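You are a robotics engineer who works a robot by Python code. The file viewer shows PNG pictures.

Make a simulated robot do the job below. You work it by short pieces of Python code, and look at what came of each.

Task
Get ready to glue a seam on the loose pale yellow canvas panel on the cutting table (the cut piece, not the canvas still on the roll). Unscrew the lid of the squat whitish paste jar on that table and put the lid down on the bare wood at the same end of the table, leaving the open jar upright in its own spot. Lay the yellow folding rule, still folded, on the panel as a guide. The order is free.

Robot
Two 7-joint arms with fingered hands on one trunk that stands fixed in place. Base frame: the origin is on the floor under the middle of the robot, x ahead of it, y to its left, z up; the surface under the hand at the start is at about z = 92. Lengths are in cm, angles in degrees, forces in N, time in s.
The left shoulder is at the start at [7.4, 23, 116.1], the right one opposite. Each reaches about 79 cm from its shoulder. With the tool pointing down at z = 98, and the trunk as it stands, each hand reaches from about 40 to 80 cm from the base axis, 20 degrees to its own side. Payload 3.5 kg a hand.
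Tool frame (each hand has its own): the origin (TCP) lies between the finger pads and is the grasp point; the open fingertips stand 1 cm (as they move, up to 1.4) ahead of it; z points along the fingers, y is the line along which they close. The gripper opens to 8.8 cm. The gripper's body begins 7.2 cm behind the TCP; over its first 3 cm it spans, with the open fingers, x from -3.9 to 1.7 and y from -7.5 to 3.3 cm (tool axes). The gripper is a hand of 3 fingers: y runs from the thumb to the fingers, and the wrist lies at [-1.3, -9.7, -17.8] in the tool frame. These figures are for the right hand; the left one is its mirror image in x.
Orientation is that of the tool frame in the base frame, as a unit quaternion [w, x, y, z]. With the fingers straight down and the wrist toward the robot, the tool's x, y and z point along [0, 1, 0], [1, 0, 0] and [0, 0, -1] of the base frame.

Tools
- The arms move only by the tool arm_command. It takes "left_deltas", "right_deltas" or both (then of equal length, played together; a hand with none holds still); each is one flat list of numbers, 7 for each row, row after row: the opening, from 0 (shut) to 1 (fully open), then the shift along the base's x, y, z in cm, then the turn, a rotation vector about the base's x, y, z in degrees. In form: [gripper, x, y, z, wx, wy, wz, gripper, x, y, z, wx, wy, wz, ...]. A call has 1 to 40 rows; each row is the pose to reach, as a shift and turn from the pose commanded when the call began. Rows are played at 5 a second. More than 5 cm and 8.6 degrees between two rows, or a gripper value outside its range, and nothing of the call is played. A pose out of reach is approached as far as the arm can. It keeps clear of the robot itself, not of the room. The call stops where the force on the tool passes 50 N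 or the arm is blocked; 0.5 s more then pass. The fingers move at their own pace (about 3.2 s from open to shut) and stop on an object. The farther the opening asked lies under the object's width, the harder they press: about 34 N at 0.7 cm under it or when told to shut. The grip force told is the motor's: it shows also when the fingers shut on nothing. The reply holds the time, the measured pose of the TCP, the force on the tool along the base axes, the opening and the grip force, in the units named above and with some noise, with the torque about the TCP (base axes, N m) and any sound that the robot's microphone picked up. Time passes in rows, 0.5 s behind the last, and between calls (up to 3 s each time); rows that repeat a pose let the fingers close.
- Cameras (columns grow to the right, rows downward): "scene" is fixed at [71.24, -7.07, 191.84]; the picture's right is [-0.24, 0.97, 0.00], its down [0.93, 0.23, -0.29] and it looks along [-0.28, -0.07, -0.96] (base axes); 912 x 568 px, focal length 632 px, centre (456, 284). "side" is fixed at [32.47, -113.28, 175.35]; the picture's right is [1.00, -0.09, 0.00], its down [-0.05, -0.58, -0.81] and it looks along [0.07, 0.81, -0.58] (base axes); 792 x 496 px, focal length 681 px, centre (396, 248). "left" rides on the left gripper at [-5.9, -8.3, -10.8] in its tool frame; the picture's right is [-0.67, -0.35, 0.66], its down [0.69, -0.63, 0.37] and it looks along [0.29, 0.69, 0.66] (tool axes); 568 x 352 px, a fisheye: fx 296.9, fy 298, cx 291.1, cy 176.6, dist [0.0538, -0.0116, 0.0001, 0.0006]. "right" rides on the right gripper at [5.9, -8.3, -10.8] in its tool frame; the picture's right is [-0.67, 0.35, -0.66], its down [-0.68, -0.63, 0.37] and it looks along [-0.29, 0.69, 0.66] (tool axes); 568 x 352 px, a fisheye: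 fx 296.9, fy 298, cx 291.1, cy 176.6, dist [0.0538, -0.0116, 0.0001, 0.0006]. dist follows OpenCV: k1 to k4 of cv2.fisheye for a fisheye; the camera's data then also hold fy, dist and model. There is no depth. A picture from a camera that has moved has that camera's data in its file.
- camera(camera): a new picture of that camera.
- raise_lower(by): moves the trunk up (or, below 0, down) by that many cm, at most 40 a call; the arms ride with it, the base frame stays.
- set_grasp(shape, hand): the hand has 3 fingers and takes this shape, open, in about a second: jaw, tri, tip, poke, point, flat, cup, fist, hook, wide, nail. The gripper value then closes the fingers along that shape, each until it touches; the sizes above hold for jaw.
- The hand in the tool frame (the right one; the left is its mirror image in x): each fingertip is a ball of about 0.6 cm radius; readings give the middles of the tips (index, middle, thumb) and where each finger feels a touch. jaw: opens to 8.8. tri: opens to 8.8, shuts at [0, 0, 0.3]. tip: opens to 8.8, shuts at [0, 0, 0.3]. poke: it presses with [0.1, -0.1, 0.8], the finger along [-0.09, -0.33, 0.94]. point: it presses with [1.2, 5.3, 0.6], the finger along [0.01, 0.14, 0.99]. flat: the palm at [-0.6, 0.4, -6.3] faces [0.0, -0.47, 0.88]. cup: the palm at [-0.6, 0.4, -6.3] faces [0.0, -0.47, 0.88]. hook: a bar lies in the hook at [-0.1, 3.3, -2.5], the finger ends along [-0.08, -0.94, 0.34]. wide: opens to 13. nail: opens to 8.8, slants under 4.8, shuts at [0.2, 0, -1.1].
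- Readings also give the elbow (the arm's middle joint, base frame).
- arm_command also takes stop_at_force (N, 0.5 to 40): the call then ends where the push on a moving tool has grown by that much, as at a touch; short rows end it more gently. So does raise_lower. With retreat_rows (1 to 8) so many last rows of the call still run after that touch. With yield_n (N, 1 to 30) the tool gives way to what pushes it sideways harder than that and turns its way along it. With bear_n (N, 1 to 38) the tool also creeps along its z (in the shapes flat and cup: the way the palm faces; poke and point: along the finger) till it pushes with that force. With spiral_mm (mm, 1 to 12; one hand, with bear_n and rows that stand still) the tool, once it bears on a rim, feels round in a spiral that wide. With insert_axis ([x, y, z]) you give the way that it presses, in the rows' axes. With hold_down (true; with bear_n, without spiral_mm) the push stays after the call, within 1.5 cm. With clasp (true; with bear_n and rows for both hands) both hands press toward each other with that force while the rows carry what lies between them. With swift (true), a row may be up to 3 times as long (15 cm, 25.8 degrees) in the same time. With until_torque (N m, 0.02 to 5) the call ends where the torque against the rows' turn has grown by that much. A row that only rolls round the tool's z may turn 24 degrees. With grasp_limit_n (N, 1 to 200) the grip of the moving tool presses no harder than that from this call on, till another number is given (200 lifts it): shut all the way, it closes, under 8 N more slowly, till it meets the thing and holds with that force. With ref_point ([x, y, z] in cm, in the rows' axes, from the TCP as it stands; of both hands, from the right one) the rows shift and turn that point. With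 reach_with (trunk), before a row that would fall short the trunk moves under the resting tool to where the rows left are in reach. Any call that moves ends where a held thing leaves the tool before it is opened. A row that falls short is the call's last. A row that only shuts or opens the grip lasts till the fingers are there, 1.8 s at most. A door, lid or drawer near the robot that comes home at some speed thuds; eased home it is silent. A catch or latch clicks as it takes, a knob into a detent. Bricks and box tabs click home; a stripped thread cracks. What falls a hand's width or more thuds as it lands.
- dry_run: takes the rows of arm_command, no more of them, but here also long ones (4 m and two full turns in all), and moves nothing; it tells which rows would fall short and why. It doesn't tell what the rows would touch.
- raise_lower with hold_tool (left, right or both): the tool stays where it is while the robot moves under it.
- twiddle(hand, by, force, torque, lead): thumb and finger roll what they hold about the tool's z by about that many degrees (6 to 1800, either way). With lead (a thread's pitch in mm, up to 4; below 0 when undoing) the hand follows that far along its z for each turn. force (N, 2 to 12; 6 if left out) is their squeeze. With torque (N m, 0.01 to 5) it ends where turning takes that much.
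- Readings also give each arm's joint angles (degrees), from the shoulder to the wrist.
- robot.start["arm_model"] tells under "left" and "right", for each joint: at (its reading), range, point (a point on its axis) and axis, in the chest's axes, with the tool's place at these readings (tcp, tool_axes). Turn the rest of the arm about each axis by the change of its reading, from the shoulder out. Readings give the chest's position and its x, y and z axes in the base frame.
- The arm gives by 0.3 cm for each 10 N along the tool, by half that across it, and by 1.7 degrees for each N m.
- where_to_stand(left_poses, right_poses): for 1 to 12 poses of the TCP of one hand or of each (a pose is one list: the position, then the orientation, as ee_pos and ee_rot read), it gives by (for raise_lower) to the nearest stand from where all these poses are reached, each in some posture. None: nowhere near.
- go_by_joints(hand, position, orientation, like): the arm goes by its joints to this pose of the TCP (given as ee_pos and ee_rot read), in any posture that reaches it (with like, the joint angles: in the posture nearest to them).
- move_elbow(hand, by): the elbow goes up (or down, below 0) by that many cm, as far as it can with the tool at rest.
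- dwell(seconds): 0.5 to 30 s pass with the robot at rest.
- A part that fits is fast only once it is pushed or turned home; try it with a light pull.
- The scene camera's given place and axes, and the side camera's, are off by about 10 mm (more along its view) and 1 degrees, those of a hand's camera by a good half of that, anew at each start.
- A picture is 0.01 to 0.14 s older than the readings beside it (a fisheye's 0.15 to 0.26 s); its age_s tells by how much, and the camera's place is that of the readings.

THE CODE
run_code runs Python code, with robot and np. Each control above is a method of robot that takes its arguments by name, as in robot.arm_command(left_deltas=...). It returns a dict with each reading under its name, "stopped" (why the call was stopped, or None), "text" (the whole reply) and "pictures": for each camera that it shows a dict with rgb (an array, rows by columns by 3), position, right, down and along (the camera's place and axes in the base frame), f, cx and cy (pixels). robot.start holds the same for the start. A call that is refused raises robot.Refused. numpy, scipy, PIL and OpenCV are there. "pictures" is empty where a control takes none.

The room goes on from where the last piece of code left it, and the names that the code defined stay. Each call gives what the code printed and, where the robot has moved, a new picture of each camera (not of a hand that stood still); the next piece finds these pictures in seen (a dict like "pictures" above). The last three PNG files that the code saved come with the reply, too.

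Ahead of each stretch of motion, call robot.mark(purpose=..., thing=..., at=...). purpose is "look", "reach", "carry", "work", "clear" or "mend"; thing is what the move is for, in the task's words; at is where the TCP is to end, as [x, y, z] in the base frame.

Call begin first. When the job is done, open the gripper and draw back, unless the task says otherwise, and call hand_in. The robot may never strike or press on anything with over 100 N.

Request:
begin()

```text
The code runs in /workdir/runs/start0.
clock: 0.0
left_ee_pos: [49.96, 1.54, 123.45]
left_ee_rot: [0.0, 0.707, 0.707, -0.001]
left_wrist_force: [0.7, 0.6, -0.3]
left_wrist_torque: [-0.02, 0.01, 0.01]
left_width: 8.74
left_gripper_force: 0.0
left_shape: jaw
left_fingertips: [[-0.52, 4.93, 0.17], [0.93, 4.97, 0.35], [0.05, -5.07, 0.13]]
left_joint angles: [143.0, 47.8, -93.1, 89.4, 129.9, -95.5, 99.5]
left_elbow: [27.65, 28.61, 137.58]
right_ee_pos: [29.74, -38.12, 126.11]
right_ee_rot: [0.0, 0.707, 0.707, 0.0]
right_wrist_force: [-0.1, -0.3, -0.4]
right_wrist_torque: [0.01, 0.0, -0.01]
right_width: 8.78
right_gripper_force: 0.0
right_shape: jaw
right_fingertips: [[0.5, 4.95, 0.18], [-0.83, 4.97, 0.31], [0.0, -5.05, 0.18]]
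right_joint angles: [-13.4, 102.8, 84.5, 112.3, 162.1, -138.8, 89.1]
right_elbow: [7.0, -52.91, 122.29]
trunk travel left (down, up): [-21.1, 24.3]
chest position: [2.01, -0.12, 113.43]
chest axes: [[0.9874, 0.0002, -0.1585], [0.0, 1.0, 0.0014], [0.1585, -0.0013, 0.9874]]
at 0 s; pictures: scene, right, left, side
```

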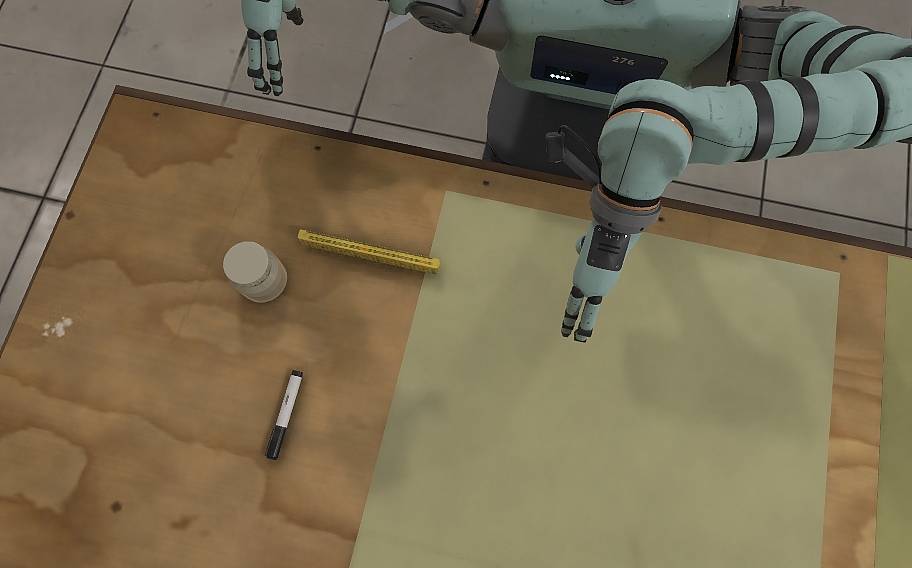

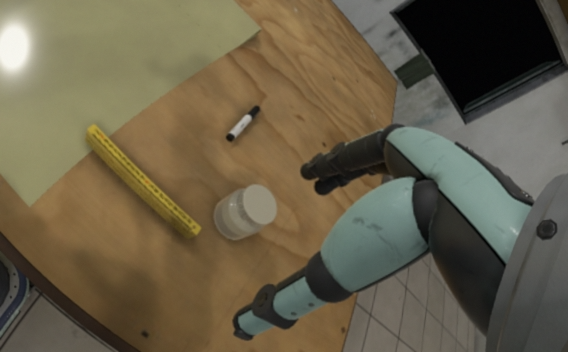

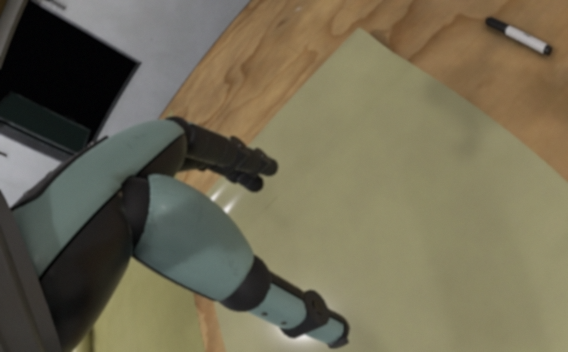

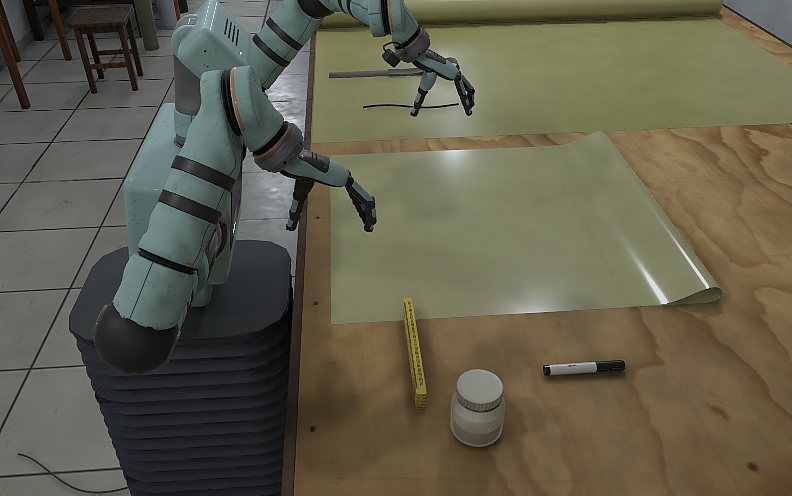

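```python
from PIL import Image
import json
S=robot.start
print([k for k in S.keys()])
P=S['pictures']
for k,v in P.items():
    print(k,{a:(b if a!='rgb' else b.shape) for a,b in v.items()})
print(json.dumps(S['arm_model'],default=lambda o:o.tolist()))
def crop(pic,box,scale,name):
    im=Image.fromarray(pic['rgb']).crop(box)
    im=im.resize((im.width*scale,im.height*scale),Image.LANCZOS); im.save(name)
crop(P['scene'],(200,210,460,320),5,'a.png')
crop(P['side'],(380,280,540,460),6,'b.png')
crop(P['right'],(70,100,300,260),5,'c.png')
```

```text
['stopped', 'text', 'clock', 'left_ee_pos', 'left_ee_rot', 'left_wrist_force', 'left_wrist_torque', 'left_width', 'left_gripper_force', 'left_shape', 'left_fingertips', 'left_joint angles', 'left_elbow', 'right_ee_pos', 'right_ee_rot', 'right_wrist_force', 'right_wrist_torque', 'right_width', 'right_gripper_force', 'right_shape', 'right_fingertips', 'right_joint angles', 'right_elbow', 'trunk travel left (down, up)', 'chest position', 'chest axes', 'pictures', 'arm_model']
scene {'position': array([ 71.24,  -7.07, 191.84]), 'right': array([-0.2423,  0.9702,  0.    ]), 'down': array([ 0.9298,  0.2322, -0.2855]), 'along': array([-0.277 , -0.0692, -0.9584]), 'f': 631.5, 'cx': 456.0, 'cy': 284.0, 'age_s': 0.112, 'rgb': (568, 912, 3)}
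right {'position': array([ 21.45, -32.2 , 136.92]), 'right': array([ 0.3489, -0.6709,  0.6544]), 'down': array([-0.6296, -0.685 , -0.3666]), 'along': array([ 0.6942, -0.2841, -0.6614]), 'f': 296.9, 'cx': 291.1, 'cy': 176.6, 'fy': 298.0, 'dist': array([ 0.0538, -0.0116,  0.0001,  0.0006]), 'model': 'fisheye', 'age_s': 0.216, 'rgb': (352, 568, 3)}
left {'position': array([ 41.72,  -4.11, 134.2 ]), 'right': array([-0.3491, -0.6689, -0.6563]), 'down': array([-0.629 ,  0.6864, -0.3651]), 'along': array([ 0.6946,  0.2854, -0.6604]), 'f': 296.9, 'cx': 291.1, 'cy': 176.6, 'fy': 298.0, 'dist': array([ 0.0538, -0.0116,  0.0001,  0.0006]), 'model': 'fisheye', 'age_s': 0.221, 'rgb': (352, 568, 3)}
side {'position': array([  32.47, -113.28,  175.35]), 'right': array([ 0.9963, -0.0864,  0.    ]), 'down': array([-0.0501, -0.5778, -0.8146]), 'along': array([ 0.0704,  0.8116, -0.58  ]), 'f': 681.4, 'cx': 396.0, 'cy': 248.0, 'age_s': 0.093, 'rgb': (496, 792, 3)}
{"left": {"at": [143.02, 47.8, -93.13, 89.43, 129.86, -95.46, 99.54], "range": [[-66.0, 170.0], [-23.0, 147.0], [-147.0, 147.0], [2.0, 144.0], [-164.0, 164.0], [-164.0, 164.0], [-172.0, 172.0]], "point": [[3.72, 17.45, 0.07], [4.92, 23.14, 3.48], [9.58, 25.71, 10.78], [21.46, 29.01, 28.12], [26.18, 21.37, 31.48], [33.07, 3.32, 33.67], [37.04, 3.31, 29.87]], "axis": [[0.0005, -0.9557, -0.2942], [-0.8002, -0.1768, 0.5731], [-0.5159, -0.2843, -0.8081], [0.7823, 0.228, -0.5797], [-0.3542, 0.9284, -0.1128], [-0.9519, 0.1427, -0.2711], [-0.7222, 0.0011, 0.6916]], "slides": [false, false, false, false, false, false, false], "tcp": [45.48, 2.02, 17.68], "tool_axes": [[-0.0003, 1.0, -0.002], [0.987, 0.0007, 0.1606], [0.1606, -0.0019, -0.987]]}, "right": {"at": [-13.42, 102.76, 84.53, 112.33, 162.1, -138.77, 89.14], "range": [[-66.0, 170.0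], [-23.0, 147.0], [-147.0, 147.0], [2.0, 144.0], [-164.0, 164.0], [-164.0, 164.0], [-172.0, 172.0]], "point": [[3.72, -17.15, 0.11], [3.25, -23.87, 0.17], [3.08, -32.67, 2.2], [3.62, -52.62, 9.59], [6.7, -49.86, 18.25], [12.61, -38.95, 33.21], [16.58, -38.96, 29.41]], "axis": [[-0.0009, -0.9549, 0.2968], [-0.9732, 0.0691, 0.2194], [-0.0186, -0.9744, 0.2242], [-0.9469, 0.0892, 0.3089], [0.304, 0.5612, 0.7699], [0.9601, -0.0119, 0.2792], [0.7221, -0.0012, -0.6918]], "slides": [false, false, false, false, false, false, false], "tcp": [25.02, -37.71, 17.21], "tool_axes": [[-0.0006, 1.0, -0.0023], [0.9871, 0.001, 0.1604], [0.1604, -0.0022, -0.9871]]}}
at 0 s; pictures: a.png, b.png, c.png
```

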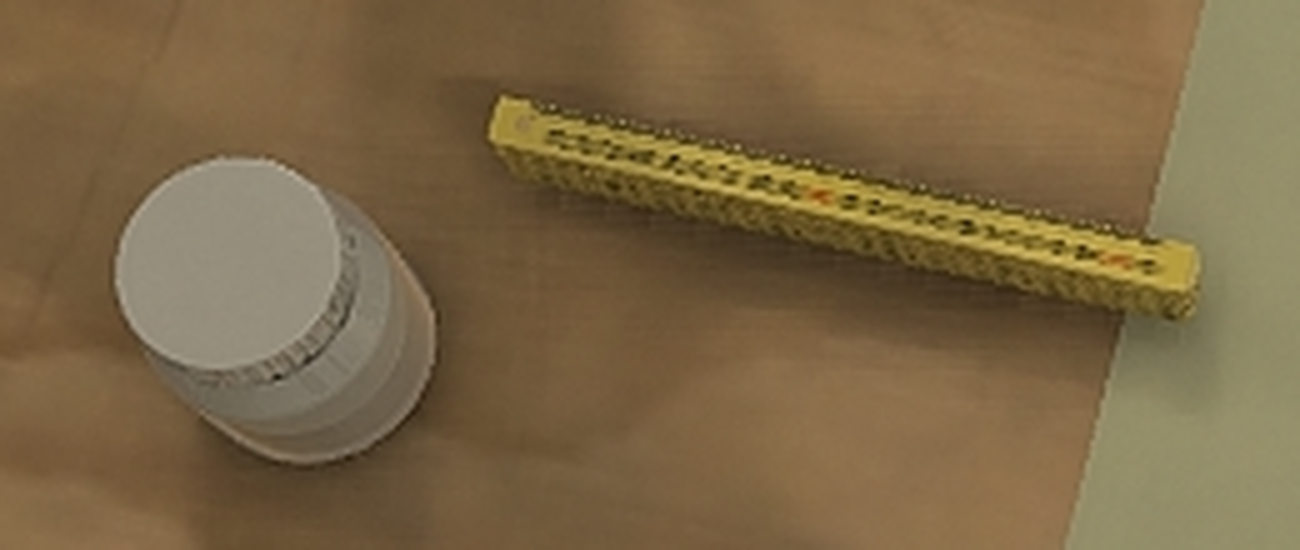

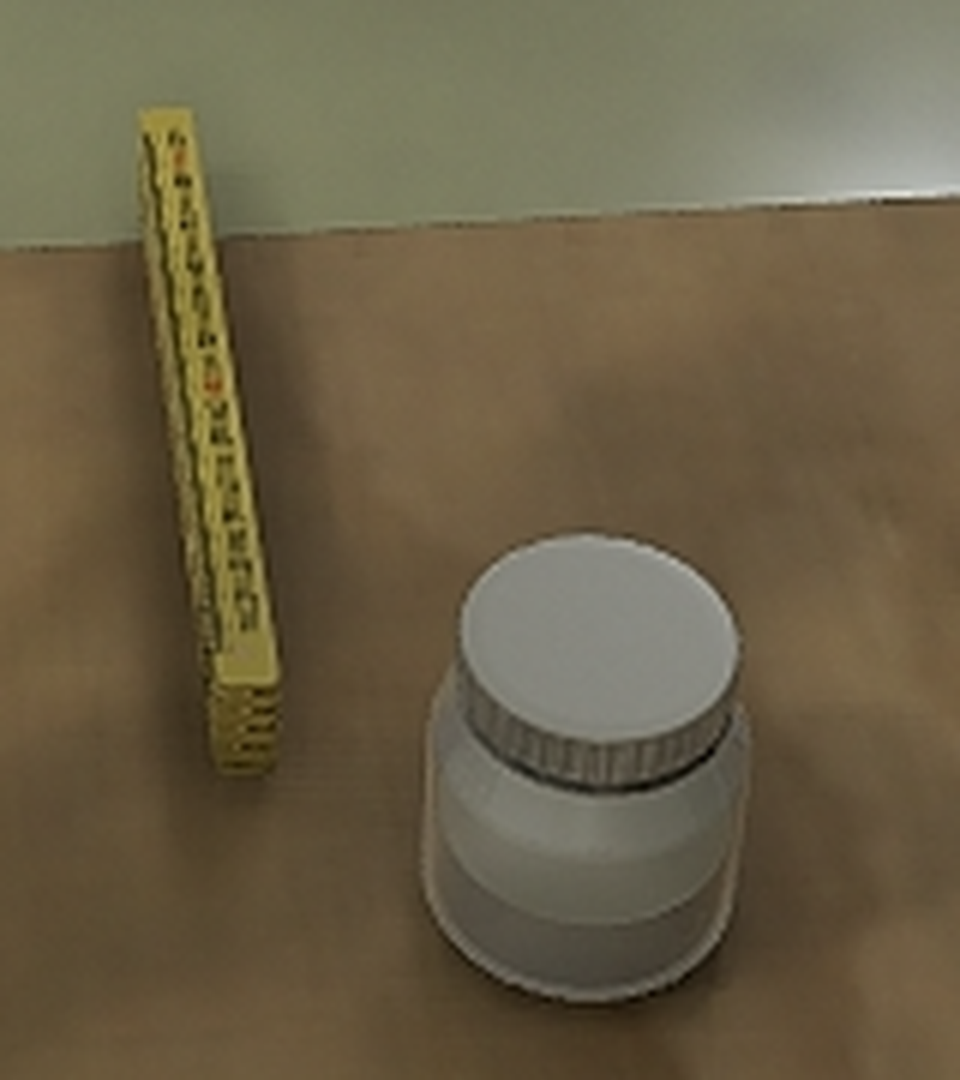

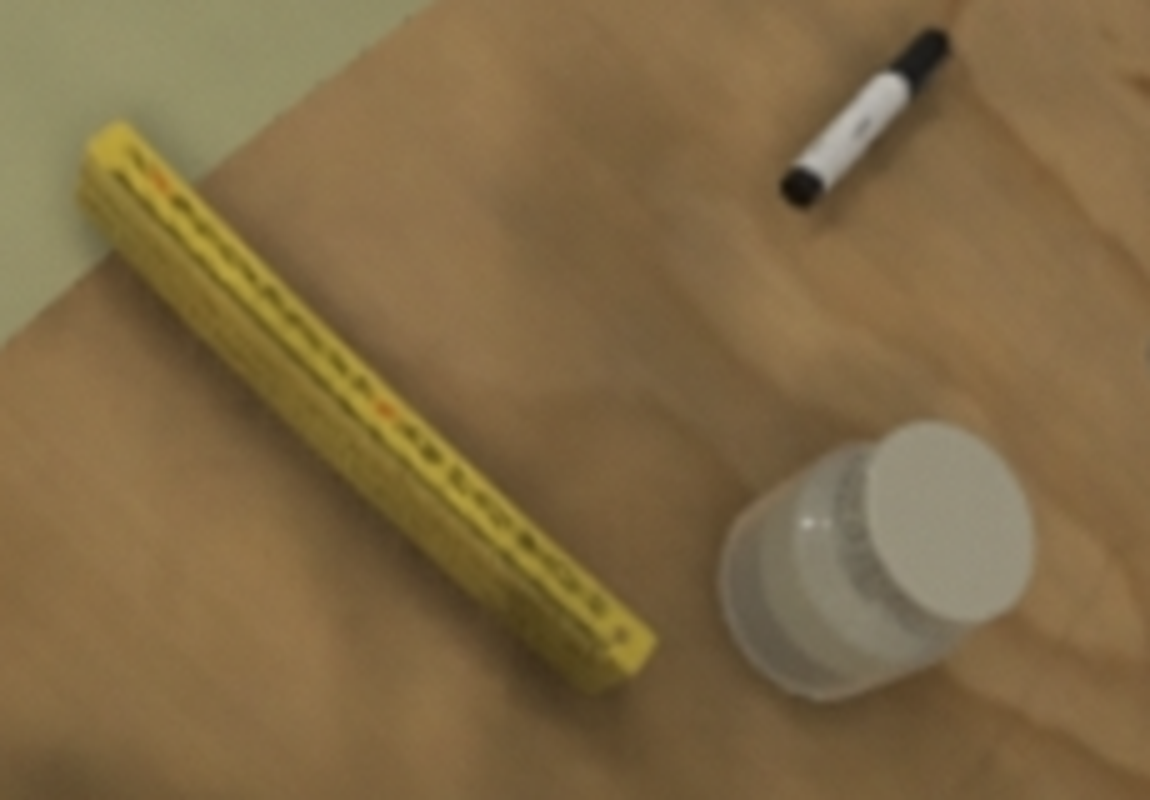

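```python
import cv2
from scipy.spatial.transform import Rotation as Rot, Slerp
from scipy.optimize import least_squares
def ray(pic,u,v):
    if pic.get('model')=='fisheye':
        K=np.array([[pic['f'],0,pic['cx']],[0,pic['fy'],pic['cy']],[0,0,1]])
        x,y=cv2.fisheye.undistortPoints(np.array([[[u,v]]],float),K,np.array(pic['dist'],float))[0,0]
    else:
        x=(u-pic['cx'])/pic['f']; y=(v-pic['cy'])/pic['f']
    d=x*np.array(pic['right'])+y*np.array(pic['down'])+np.array(pic['along'])
    return np.array(pic['position'],float),d/np.linalg.norm(d)
def proj(pic,p):
    p=np.atleast_2d(np.array(p,float))-pic['position']
    c=np.stack([p@pic['right'],p@pic['down'],p@pic['along']],1)
    if pic.get('model')=='fisheye':
        r=np.hypot(c[:,0],c[:,1]); th=np.arctan2(r,c[:,2]); k=pic['dist']
        td=th*(1+k[0]*th**2+k[1]*th**4+k[2]*th**6+k[3]*th**8)
        return np.stack([pic['cx']+pic['f']*td*c[:,0]/r,pic['cy']+pic['fy']*td*c[:,1]/r],1)
    return np.stack([pic['cx']+pic['f']*c[:,0]/c[:,2],pic['cy']+pic['f']*c[:,1]/c[:,2]],1)
def onz(pic,u,v,z):
    o,d=ray(pic,u,v); return o+d*(z-o[2])/d[2]
def tri(obs):
    A=np.zeros((3,3));b=np.zeros(3)
    rs=[ray(*o) for o in obs]
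    for o,d in rs:
        M=np.eye(3)-np.outer(d,d);A+=M;b+=M@o
    p=np.linalg.solve(A,b)
    return p.round(2),[round(float(np.linalg.norm(np.cross(p-o,d))),2) for o,d in rs]
np.set_printoptions(precision=2,suppress=True,linewidth=150)
sc,sd,rr,ll=P['scene'],P['side'],P['right'],P['left']
A=lambda x,y:(sc,200+x/5-.5,210+y/5-.5)
B=lambda x,y:(sd,380+x/6-.5,280+y/6-.5)
C=lambda x,y:(rr,70+x/5-.5,100+y/5-.5)
print('lid top',tri([A(228,263),B(600,638),C(950,522)]), tri([A(228,263),B(600,638)]),tri([A(228,263),C(950,522)]),tri([B(600,638),C(950,522)]))
print('rule end near jar',tri([A(497,120),B(248,682),C(645,657)]))
print('rule end panel',tri([A(1195,267),B(165,110),C(103,133)]))
print('panel corner',tri([(sc,445,191),(sd,331,323),(rr,29,206)]))
print('pen end',tri([(sc,297,372),(sd,544,370.5),C(800,188)]))
print('pen end2',tri([(sc,272,459),(sd,625,366),C(938,40)]))
print('screw',tri([(sc,317.5,147.5),(sd,312.5,428.5),(rr,145,334)]))
for n,o in [('pc',(sc,445,191)),('pc2',(sc,839,271)),('pe',(sc,352,567)),('pe2',(sc,821,567)),('tc',(sc,115,92)),('te',(sc,0,358)),('te',(sc,911,255))]:
    print(n,onz(*o,92))
for n,o in [('pc',(sd,331,323)),('pc2',(sd,331,155)),('far',(sd,720,300)),('far2',(sd,600,135))]:
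    print(n,onz(*o,92))
```

```text
lid top (array([ 49.88, -45.27, 101.22]), [0.45, 0.72, 0.41]) (array([ 50.03, -45.38, 101.66]), [0.52, 0.52]) (array([ 49.44, -45.22, 101.24]), [0.17, 0.17]) (array([ 50.3 , -45.14, 100.76]), [0.47, 0.47])
rule end near jar (array([ 41.89, -40.85,  95.83]), [0.5, 0.72, 0.27])
rule end panel (array([ 41.75, -17.9 ,  96.12]), [0.94, 1.01, 0.31])
panel corner (array([ 27.93, -20.18,  93.28]), [0.72, 0.88, 0.2])
pen end (array([ 63.22, -35.11,  92.88]), [0.57, 0.76, 0.25])
pen end2 (array([ 76.9 , -35.01,  92.39]), [0.82, 1.06, 0.42])
screw (array([ 25.04, -43.59,  92.89]), [0.62, 0.73, 0.26])
pc [ 26.6  -20.18  92.  ]
pc2 [24.8  46.85 92.  ]
pe [ 87.74 -18.55  92.  ]
pe2 [71.21 47.67 92.  ]
tc [ 22.12 -83.09  92.  ]
te [ 71.94 -81.82  92.  ]
te [19.04 58.33 92.  ]
pc [ 28.72 -19.15  92.  ]
pc2 [29.31 46.5  92.  ]
far [102.6  -18.99  92.  ]
far2 [103.09  51.87  92.  ]
at 0 s; pictures: none, as the robot has not moved
```

```python
from PIL import ImageDraw
def Rq(q): return Rot.from_quat([q[1],q[2],q[3],q[0]])
def qR(R):
    q=R.as_quat(); return [float(q[3]),float(q[0]),float(q[1]),float(q[2])]
def tips(r,h): return np.array(r[h+'_ee_pos'])+Rq(r[h+'_ee_rot']).apply(np.array(r[h+'_fingertips']))
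def cropm(pic,box,scale,pts=None,lines=None):
    im=Image.fromarray(pic['rgb']).crop(box)
    im=im.resize((im.width*scale,im.height*scale),Image.BICUBIC)
    d=ImageDraw.Draw(im)
    T=lambda uv:[((u+.5-box[0])*scale,(v+.5-box[1])*scale) for u,v in uv]
    if pts is not None:
        for x,y in T(proj(pic,pts)): d.ellipse([x-3,y-3,x+3,y+3],outline=(255,0,0),fill=(255,0,0))
    for l in (lines or []): d.line(T(proj(pic,l)),fill=(255,0,0),width=1)
    return im
def mont(ims,name,cols=None):
    cols=cols or len(ims); w=max(i.width for i in ims);h=max(i.height for i in ims)
    rows=(len(ims)+cols-1)//cols
    M=Image.new('RGB',(w*cols,h*rows))
    for k,i in enumerate(ims): M.paste(i,(w*(k%cols),h*(k//cols)))
    M.save(name)
tr,tl=tips(S,'right'),tips(S,'left')
allt=np.vstack([tr,tl])
for p in (sc,sd): print(proj(p,allt))
print(proj(rr,tr),proj(ll,tl))
mont([cropm(sc,(230,0,330,110),6,allt),cropm(sc,(540,240,640,350),6,allt)],'a.png')
mont([cropm(sd,(280,160,390,250),6,allt),cropm(sd,(390,40,500,130),6,allt)],'b.png')
mont([cropm(rr,(210,140,380,352),4,tr),cropm(ll,(210,140,380,352),4,tl)],'c.png')
```

```text
[[281.95  97.58]
 [271.62  95.98]
 [303.83  28.25]
 [563.03 340.66]
 [575.58 344.46]
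 [585.04 258.44]]
[[363.34 221.04]
 [364.   227.41]
 [287.08 226.74]
 [464.18 112.62]
 [463.02 110.26]
 [409.43 113.03]]
[[308.63 166.77]
 [321.19 182.26]
 [240.08 324.72]] [[276.83 163.68]
 [263.37 180.85]
 [346.15 323.38]]
at 0 s; pictures: a.png, b.png, c.png
```

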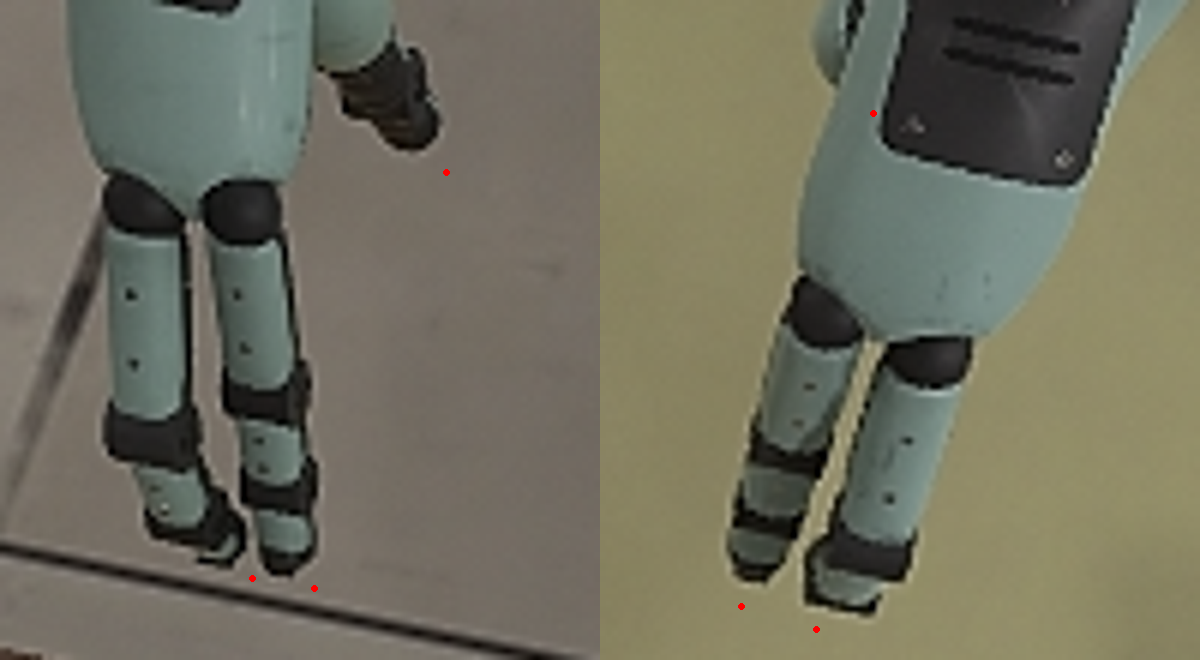

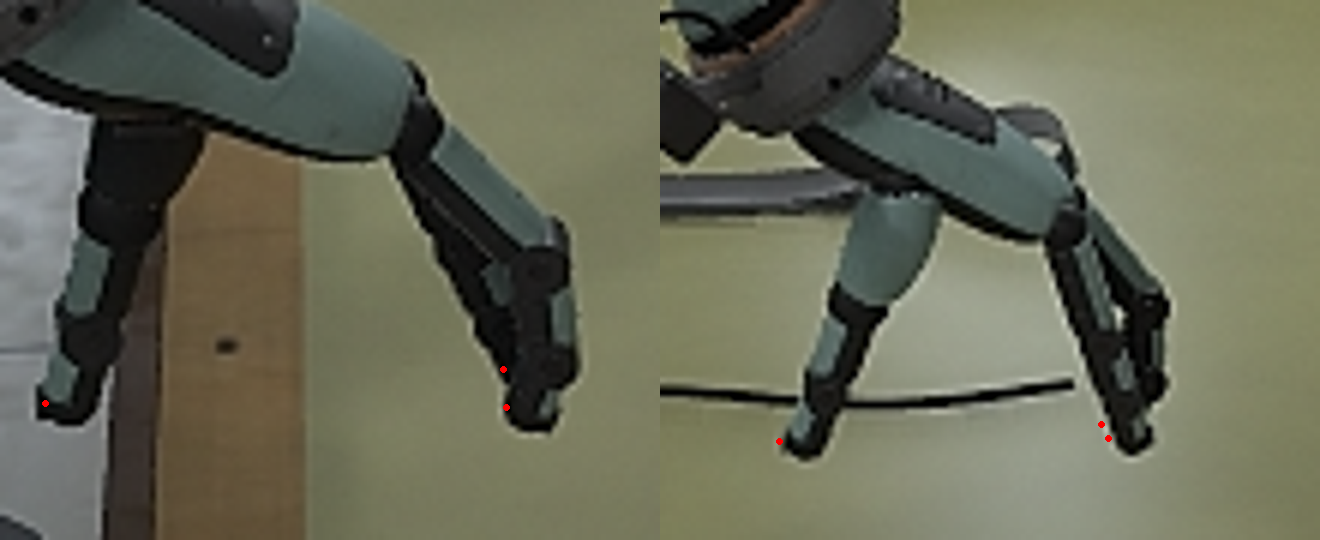

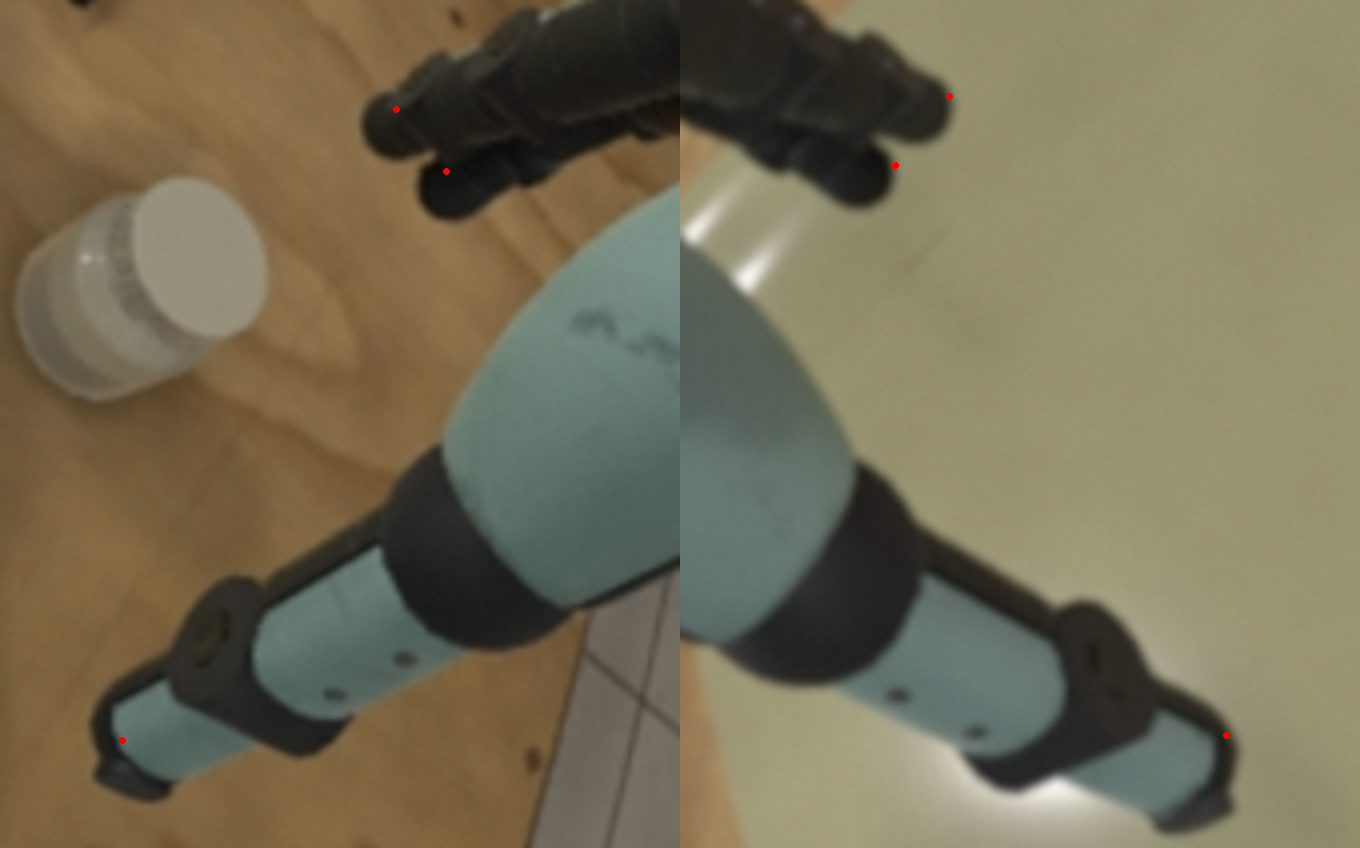

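```python
CAM=['scene','side','right','left']
def corr(pic,e):
    M=np.stack([pic['right'],pic['down'],pic['along']],1)
    M2=M@Rot.from_rotvec(np.radians(e[3:6])).as_matrix()
    q=dict(pic); q['position']=np.array(pic['position'])+M@e[:3]
    q['right'],q['down'],q['along']=M2[:,0],M2[:,1],M2[:,2]
    return q
def px(box,s,x,y): return (box[0]+x/s-.5,box[1]+y/s-.5)
known=[ # cam,pic,point,uv,sigma
('scene',sc,tr[0],px((230,0),6,286,549),1),('scene',sc,tr[1],px((230,0),6,222,540),1),('scene',sc,tr[2],px((230,0),6,412,123),1),
('scene',sc,tl[0],px((540,240),6,152,553),1),('scene',sc,tl[1],px((540,240),6,232,577),1.5),
('side',sd,tr[1],px((280,160),6,531,408),1),('side',sd,tr[2],px((280,160),6,70,400),1),
('side',sd,tl[0],px((390,40),6,470,437),1),('side',sd,tl[2],px((390,40),6,146,441),1),
('right',rr,tr[0],px((210,140),4,395,126),1),('right',rr,tr[1],px((210,140),4,450,189),1),('right',rr,tr[2],px((210,140),4,138,735),4),
('left',ll,tl[0],px((210,140),4,240,110),1),('left',ll,tl[1],px((210,140),4,180,176),1),('left',ll,tl[2],px((210,140),4,510,752),4),
]
def O(name,t): return (name,t[0],(t[1],t[2]))
feats={
'lid':[O('scene',A(228,263)),O('side',B(600,638)),O('right',C(950,522))],
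'r1':[O('scene',A(495,120)),O('side',B(248,682)),O('right',C(645,657))],
'r2':[O('scene',A(1195,267)),O('side',B(165,110)),O('right',C(103,133))],
'T_pc':[('scene',sc,(445,191)),('side',sd,(331,323)),('right',rr,(29,206))],
'T_screw':[('scene',sc,(317.5,147.5)),('side',sd,(312.5,428.5)),('right',rr,(145,334))],
'T_screw2':[('scene',sc,(486,183)),('side',sd,(315.5,302.5))],
'T_knot':[('scene',sc,(115.5,507)),('side',sd,(752.5,466.5))],
'pen1':[('scene',sc,(297,372)),('side',sd,(544,370.5)),O('right',C(800,188)),('left',ll,(549,50))],
'pen2':[('scene',sc,(272,458)),('side',sd,(624.5,366)),O('right',C(938,40)),('left',ll,(487,21))],
}
def bundle():
    names=list(feats)
    x0=np.concatenate([np.zeros(24),[92]]+[tri([(p,*uv) for c,p,uv in feats[n]])[0] for n in names])
    def res(x):
        E={c:x[6*i:6*i+6] for i,c in enumerate(CAM)}; r=[]
        for c in CAM:
            s=1 if c in('scene','side') else .6
            r+=list(E[c]/(s*np.array([.6,.6,.9,.6,.6,.6])))
        r.append((x[24]-92)/.5)
        for c,p,X,uv,s in known: r+=list((proj(corr(p,E[c]),X)[0]-uv)/s)
        for i,n in enumerate(names):
            X=x[25+3*i:28+3*i]
            for c,p,uv in feats[n]: r+=list((proj(corr(p,E[c]),X)[0]-uv)/(1.5 if n.startswith('pen') else .8))
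            if n.startswith('T_'): r.append((X[2]-x[24])/.05)
            if n.startswith('pen'): r.append((X[2]-x[24]-.9)/.15)
        return np.array(r)
    s=least_squares(res,x0,loss='soft_l1'); x=s.x
    E={c:x[6*i:6*i+6] for i,c in enumerate(CAM)}
    print('cost',s.cost,'table',x[24]); print(E); 
    F={n:x[25+3*i:28+3*i] for i,n in enumerate(names)}
    for n in F: print(n,F[n])
    print(res(x)[25:])
    return E,F,x[24]
E,F,ZT=bundle()
CP={c:corr(P[c],E[c]) for c in CAM}
def circ(c,r,z): 
    a=np.linspace(0,2*np.pi,60); return np.stack([c[0]+r*np.cos(a),c[1]+r*np.sin(a),0*a+z],1)
J=F['lid']
def showjar(pics,ls,name,half=45,scale=7):
    ims=[]
    for p in pics:
        u,v=proj(p,[J[0],J[1],96.5])[0].astype(int)
        ims.append(cropm(p,(u-half,v-half,u+half,v+half),scale,None,ls))
    mont(ims,name)
showjar([CP[c] for c in CAM[:3]],[circ(J,3.4,J[2]),circ(J,3.4,J[2]-1.6),circ(J,4.1,ZT+.2),circ(J,4.1,ZT+5.5)],'a.png')
showjar([CP[c] for c in CAM[:3]],[],'b.png')
```

```text
cost 10.520425096392174 table 92.08227067179543
{'scene': array([ 0.05,  0.06,  0.61, -0.64, -0.07,  0.96]), 'side': array([ 0.03,  0.06,  0.08,  0.01, -0.37, -0.  ]), 'right': array([-0.11, -0.19, -0.48,  0.23,  0.21,  0.1 ]), 'left': array([ 0.48, -0.18,  0.29, -0.03, -0.12, -0.06])}
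lid [ 49.97 -45.02 101.06]
r1 [ 42.01 -40.57  95.42]
r2 [ 41.95 -17.41  95.57]
T_pc [ 27.98 -19.48  92.09]
T_screw [ 25.01 -43.25  92.08]
T_screw2 [ 25.02 -13.14  92.08]
T_knot [ 88.68 -55.58  92.08]
pen1 [ 63.3  -34.94  92.96]
pen2 [ 76.68 -34.96  92.92]
[ 0.01 -0.12  0.21 -0.05 -0.18  0.17  0.3  -0.01 -0.21 -0.26  0.2  -0.4   0.15  0.28  0.72 -0.05 -0.1  -0.24  0.55  0.32 -0.97 -0.45 -0.06  0.44
 -0.39 -0.6   1.23  0.22 -0.35  0.94  0.49  0.22 -0.39  0.22  0.88 -0.11  0.07 -0.28  0.2   0.13 -0.04 -0.12 -0.95  0.56 -0.43 -0.18 -0.55 -0.14
  1.09 -0.09  0.28  1.07  0.17  0.12  0.21 -0.44  0.   -0.07 -0.05 -0.27 -0.12 -0.01 -0.07  0.09 -0.11 -0.09 -0.01  0.06 -0.05  0.08  0.01  0.01
 -0.03 -0.4   0.18 -0.38  0.23  0.35 -0.34  0.09 -0.16 -0.85  0.05 -1.13 -0.5   0.49 -0.07 -0.46  0.1  -0.4 ]
at 0 s; pictures: a.png, b.png
```

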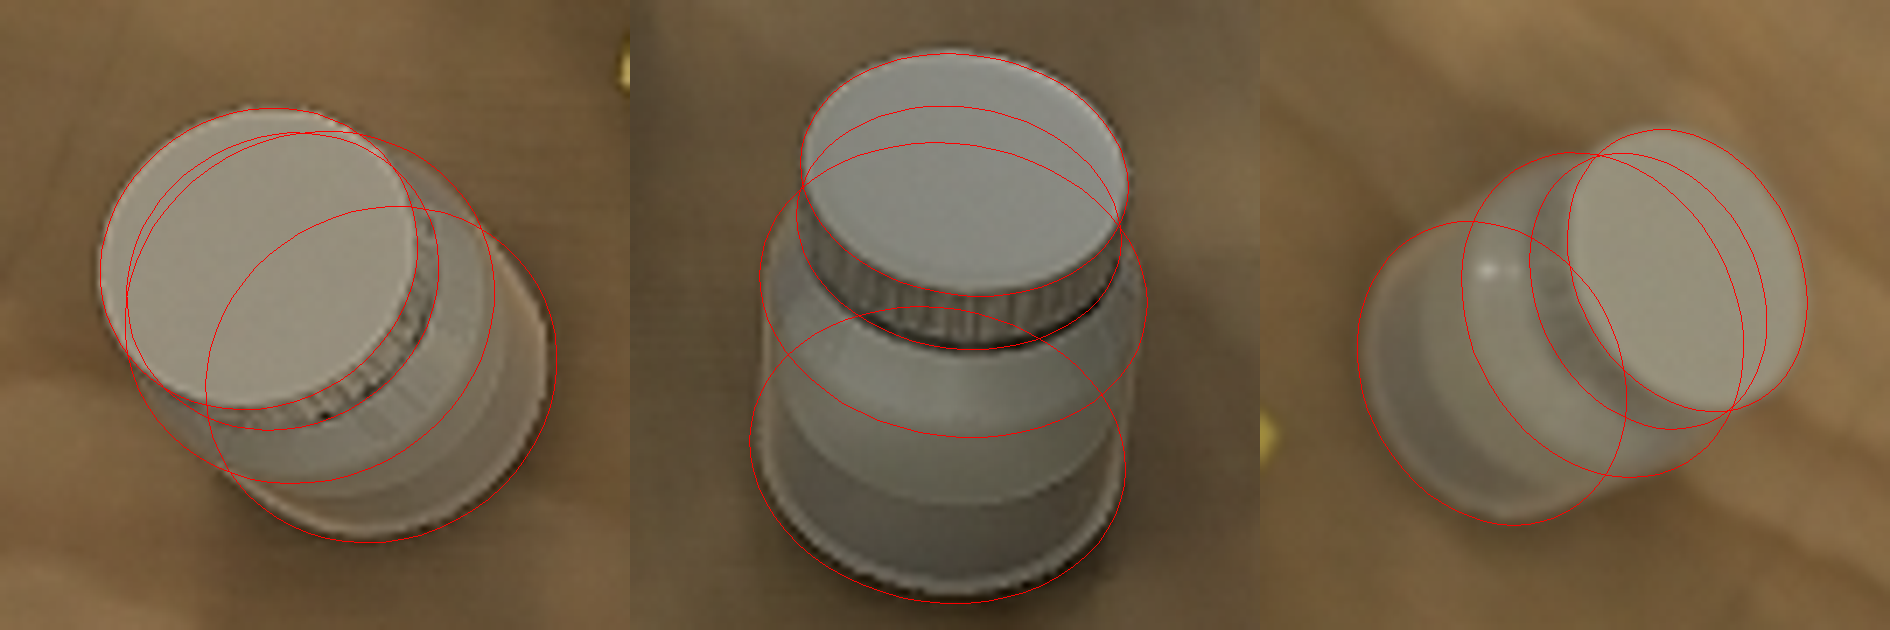

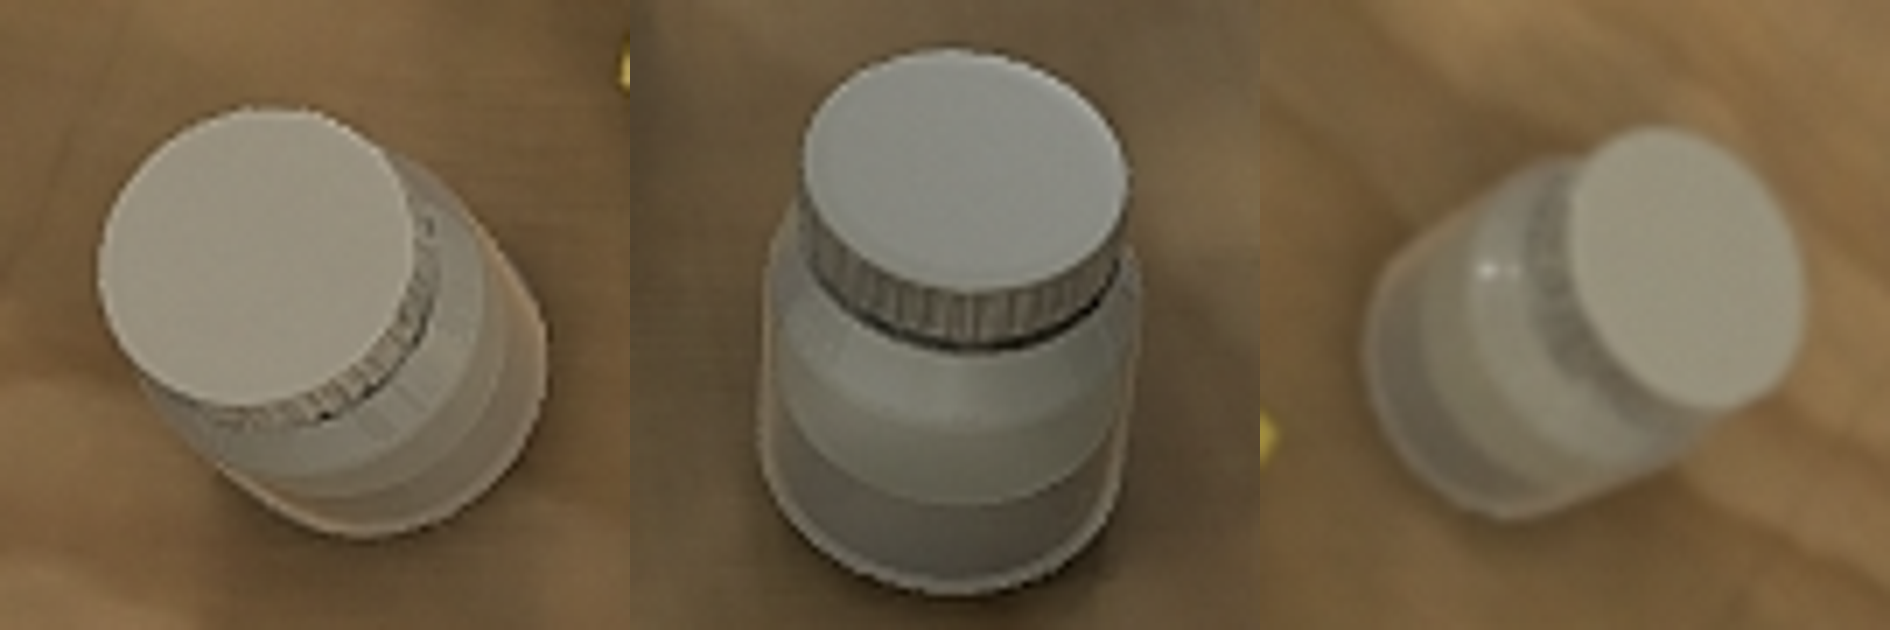

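```python
J=np.array([50.0,-45.0,101.05]); ZT=92.05
def frame(z,y):
    z=np.array(z,float);z/=np.linalg.norm(z);y=np.array(y,float);y-=z*(y@z);y/=np.linalg.norm(y)
    return Rot.from_matrix(np.stack([np.cross(y,z),y,z],1))
def down(yaw): return frame([0,0,-1],[np.cos(np.radians(yaw)),np.sin(np.radians(yaw)),0])
def sideg(h,az,pitch):
    a,p=np.radians(az),np.radians(pitch)
    z=[np.cos(a)*np.cos(p),np.sin(a)*np.cos(p),-np.sin(p)]
    y=np.array([-np.sin(a),np.cos(a),0])*(1 if h=='left' else -1)
    return frame(z,y)
for az in (-90,-75,-60):
  for pit in (15,25,35):
    try:
        r=robot.where_to_stand(left_poses=[[50,-45,95.5]+qR(sideg('left',az,pit))]); print(az,pit,r['text'])
    except Exception as e: print(az,pit,'ERR',e)
r=robot.where_to_stand(left_poses=[[50,-45,100.3]+qR(down(-60))]); print(r)
```

```text
-90 15 by: None
-90 25 by: None
-90 35 by: None
-75 15 by: None
-75 25 by: None
-75 35 by: None
-60 15 by: None
-60 25 by: None
-60 35 by: None
{'stopped': None, 'text': 'by: None', 'by': None, 'pictures': {}}
at 0 s; pictures: scene, side
```

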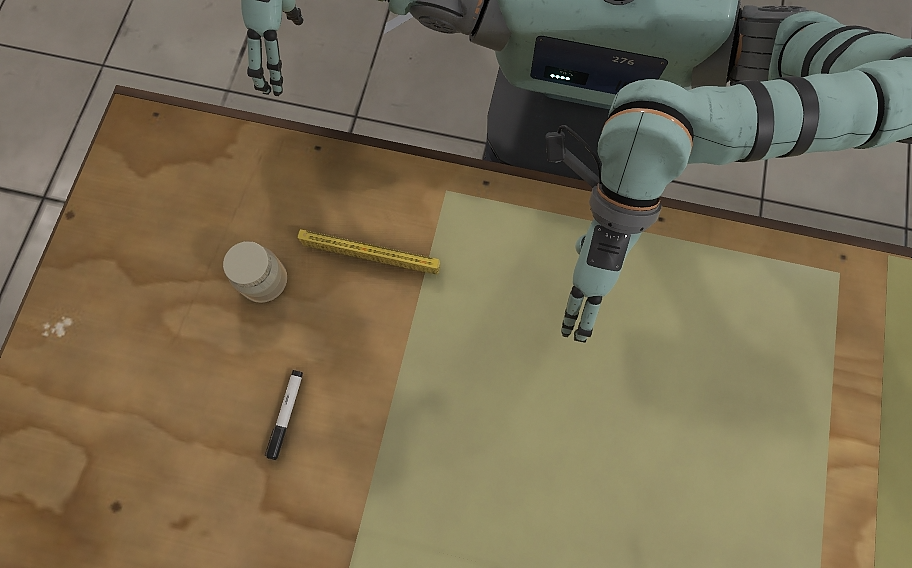

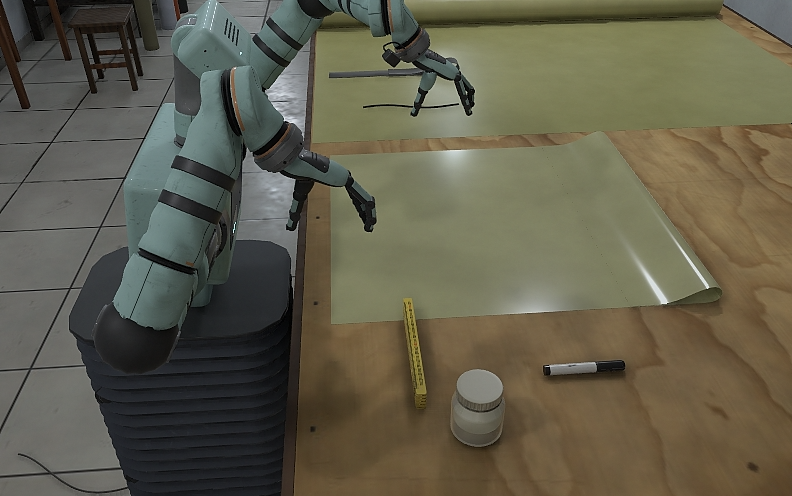

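```python
CMD={h:[np.array(S[h+'_ee_pos'],float),Rq(S[h+'_ee_rot'])] for h in('left','right')}
def rows(h,poses):
    p0,R0=CMD[h]; out=[]; prev=np.zeros(3)
    for g,p,R in poses:
        v=np.degrees((R*R0.inv()).as_rotvec()); n=np.linalg.norm(v)
        if n>1e-6:
            c=[v*(n+360*k)/n for k in(-2,-1,0,1)]; v=min(c,key=lambda a:np.linalg.norm(a-prev))
        prev=v
        out+=[float(g)]+[float(a) for a in np.array(p)-p0]+[float(a) for a in v]
    return out
def dry(**k):
    try:
        r=robot.dry_run(**{h+'_deltas':rows(h,p) for h,p in k.items()}); return r['text']
    except robot.Refused as e: return 'REFUSED '+str(e)
print('rule L',dry(left=[(.5,[42,-29,104],down(0)),(.5,[42,-29,93.8],down(0))]))
print('rule R',dry(right=[(.5,[42,-29,104],down(0)),(.5,[42,-29,93.8],down(0)),(.5,[42,-29,100],down(0)),(.5,[42,5,100],down(0)),(.5,[42,5,94],down(0))]))
for az in (50,70,90):
    R=sideg('right',az,22); z=R.apply([0,0,1]); g=np.array([50,-45,95.2])
    print('jar',az,dry(right=[(1,g-9*z+[0,0,3],R),(1,g,R),(1,g+[0,0,2],R),(1,[41,-26,97],R),(1,[41,-26,95.2],R)]))
for W in ([41,-26],[38,-25],[42,-10]):
    print(W,'cw',dry(left=[(1,W+[106],down(-50))]+[(1,W+[100.5],down(a)) for a in range(-60,-241,-15)]))
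    print(W,'ccw',dry(left=[(1,W+[106],down(-50))]+[(1,W+[100.5],down(a)) for a in range(-30,151,15)]))
```

```text
rule L left hand would fall short: row 1, 2 (row 1: the arm would meet the robot's body; short by 9.1 cm and 0.0 degrees; no clear posture reaches the last pose from here; it does with the tool turned by [-30.0, 0.0, 0.0] degrees about the base axes; with reach_with the robot looks for a place from which the rows are in reach)
left fingertips at the last pose, as now bent (base frame): [[46.8, -29.2, 93.7], [46.9, -27.8, 93.6], [36.9, -28.7, 93.8]]
rule R right hand would fall short: row 4, 5 (row 4: joint 2 at its end (1 is at the shoulder); short by 18.6 cm and 0.0 degrees; another posture of the arm reaches the last pose; with reach_with the robot looks for a place from which the rows are in reach)
right fingertips at the last pose, as now bent (base frame): [[46.7, 5.7, 94.0], [46.8, 4.3, 93.9], [36.8, 5.2, 94.1]]
jar 50 right hand would fall short: row 4 (row 4: joint 1, 4 at its end (1 is at the shoulder); short by 0.5 cm and 0.0 degrees; another posture of the arm reaches the last pose; with reach_with the robot looks for a place from which the rows are in reach)
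right fingertips at the last pose, as now bent (base frame): [[44.8, -28.7, 95.8], [44.6, -29.1, 94.4], [37.0, -22.5, 95.3]]
jar 70 every row is in reach
right fingertips at the last pose, as now bent (base frame): [[45.5, -27.1, 95.8], [45.5, -27.6, 94.4], [36.2, -24.0, 95.3]]
jar 90 every row is in reach
right fingertips at the last pose, as now bent (base frame): [[45.7, -25.4, 95.8], [45.8, -25.9, 94.4], [35.8, -25.7, 95.3]]
[41, -26] cw left hand would fall short: row 7, 8, 9, 10, 11, 12, 13, 14 (row 7: the arm would meet the robot's body; short by 0.0 cm and 15.0 degrees; no clear posture reaches the last pose from here; with reach_with the robot looks for a place from which the rows are in reach)
left fingertips at the last pose, as now bent (base frame): [[38.9, -21.2, 100.4], [37.6, -21.8, 100.3], [43.4, -30.1, 100.5]]
[41, -26] ccw left hand would fall short: row 3, 4, 5, 6, 7, 8, 9, 10, 11, 12, 13, 14 (row 3: the arm would meet the robot's body; short by 0.0 cm and 7.0 degrees; no clear posture reaches the last pose from here; with reach_with the robot looks for a place from which the rows are in reach)
left fingertips at the last pose, as now bent (base frame): [[36.9, -22.8, 100.4], [36.1, -24.0, 100.3], [45.2, -28.2, 100.5]]
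[38, -25] cw left hand would fall short: row 8, 9, 10, 11, 12, 13, 14 (row 8: the arm would meet the robot's body; short by 0.1 cm and 15.0 degrees; no clear posture reaches the last pose from here; with reach_with the robot looks for a place from which the rows are in reach)
left fingertips at the last pose, as now bent (base frame): [[35.9, -20.2, 100.4], [34.6, -20.8, 100.3], [40.4, -29.1, 100.5]]
[38, -25] ccw left hand would fall short: row 3, 4, 5, 6, 7, 8, 9, 10, 11, 12, 13, 14 (row 3: the arm would meet the robot's body; short by 0.0 cm and 3.0 degrees; no clear posture reaches the last pose from here; with reach_with the robot looks for a place from which the rows are in reach)
left fingertips at the last pose, as now bent (base frame): [[33.9, -21.8, 100.4], [33.1, -23.0, 100.3], [42.2, -27.2, 100.5]]
[42, -10] cw left hand would fall short: row 10, 11, 12, 13, 14 (row 10: joint 5 at its end (1 is at the shoulder); short by 0.1 cm and 14.0 degrees; no clear posture reaches the last pose from here; it does with the tool turned by [-13.0, -8.0, 0.0] degrees about the base axes; with reach_with the robot looks for a place from which the rows are in reach)
left fingertips at the last pose, as now bent (base frame): [[39.9, -5.2, 100.4], [38.6, -5.8, 100.3], [44.4, -14.1, 100.5]]
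[42, -10] ccw left hand would fall short: row 7, 8, 9, 10, 11, 12, 13, 14 (row 7: the arm would meet the robot's body; short by 0.0 cm and 7.0 degrees; another posture of the arm reaches the last pose; with reach_with the robot looks for a place from which the rows are in reach)
left fingertips at the last pose, as now bent (base frame): [[37.9, -6.8, 100.4], [37.1, -8.0, 100.3], [46.2, -12.2, 100.5]]
at 0 s; pictures: scene, side
```

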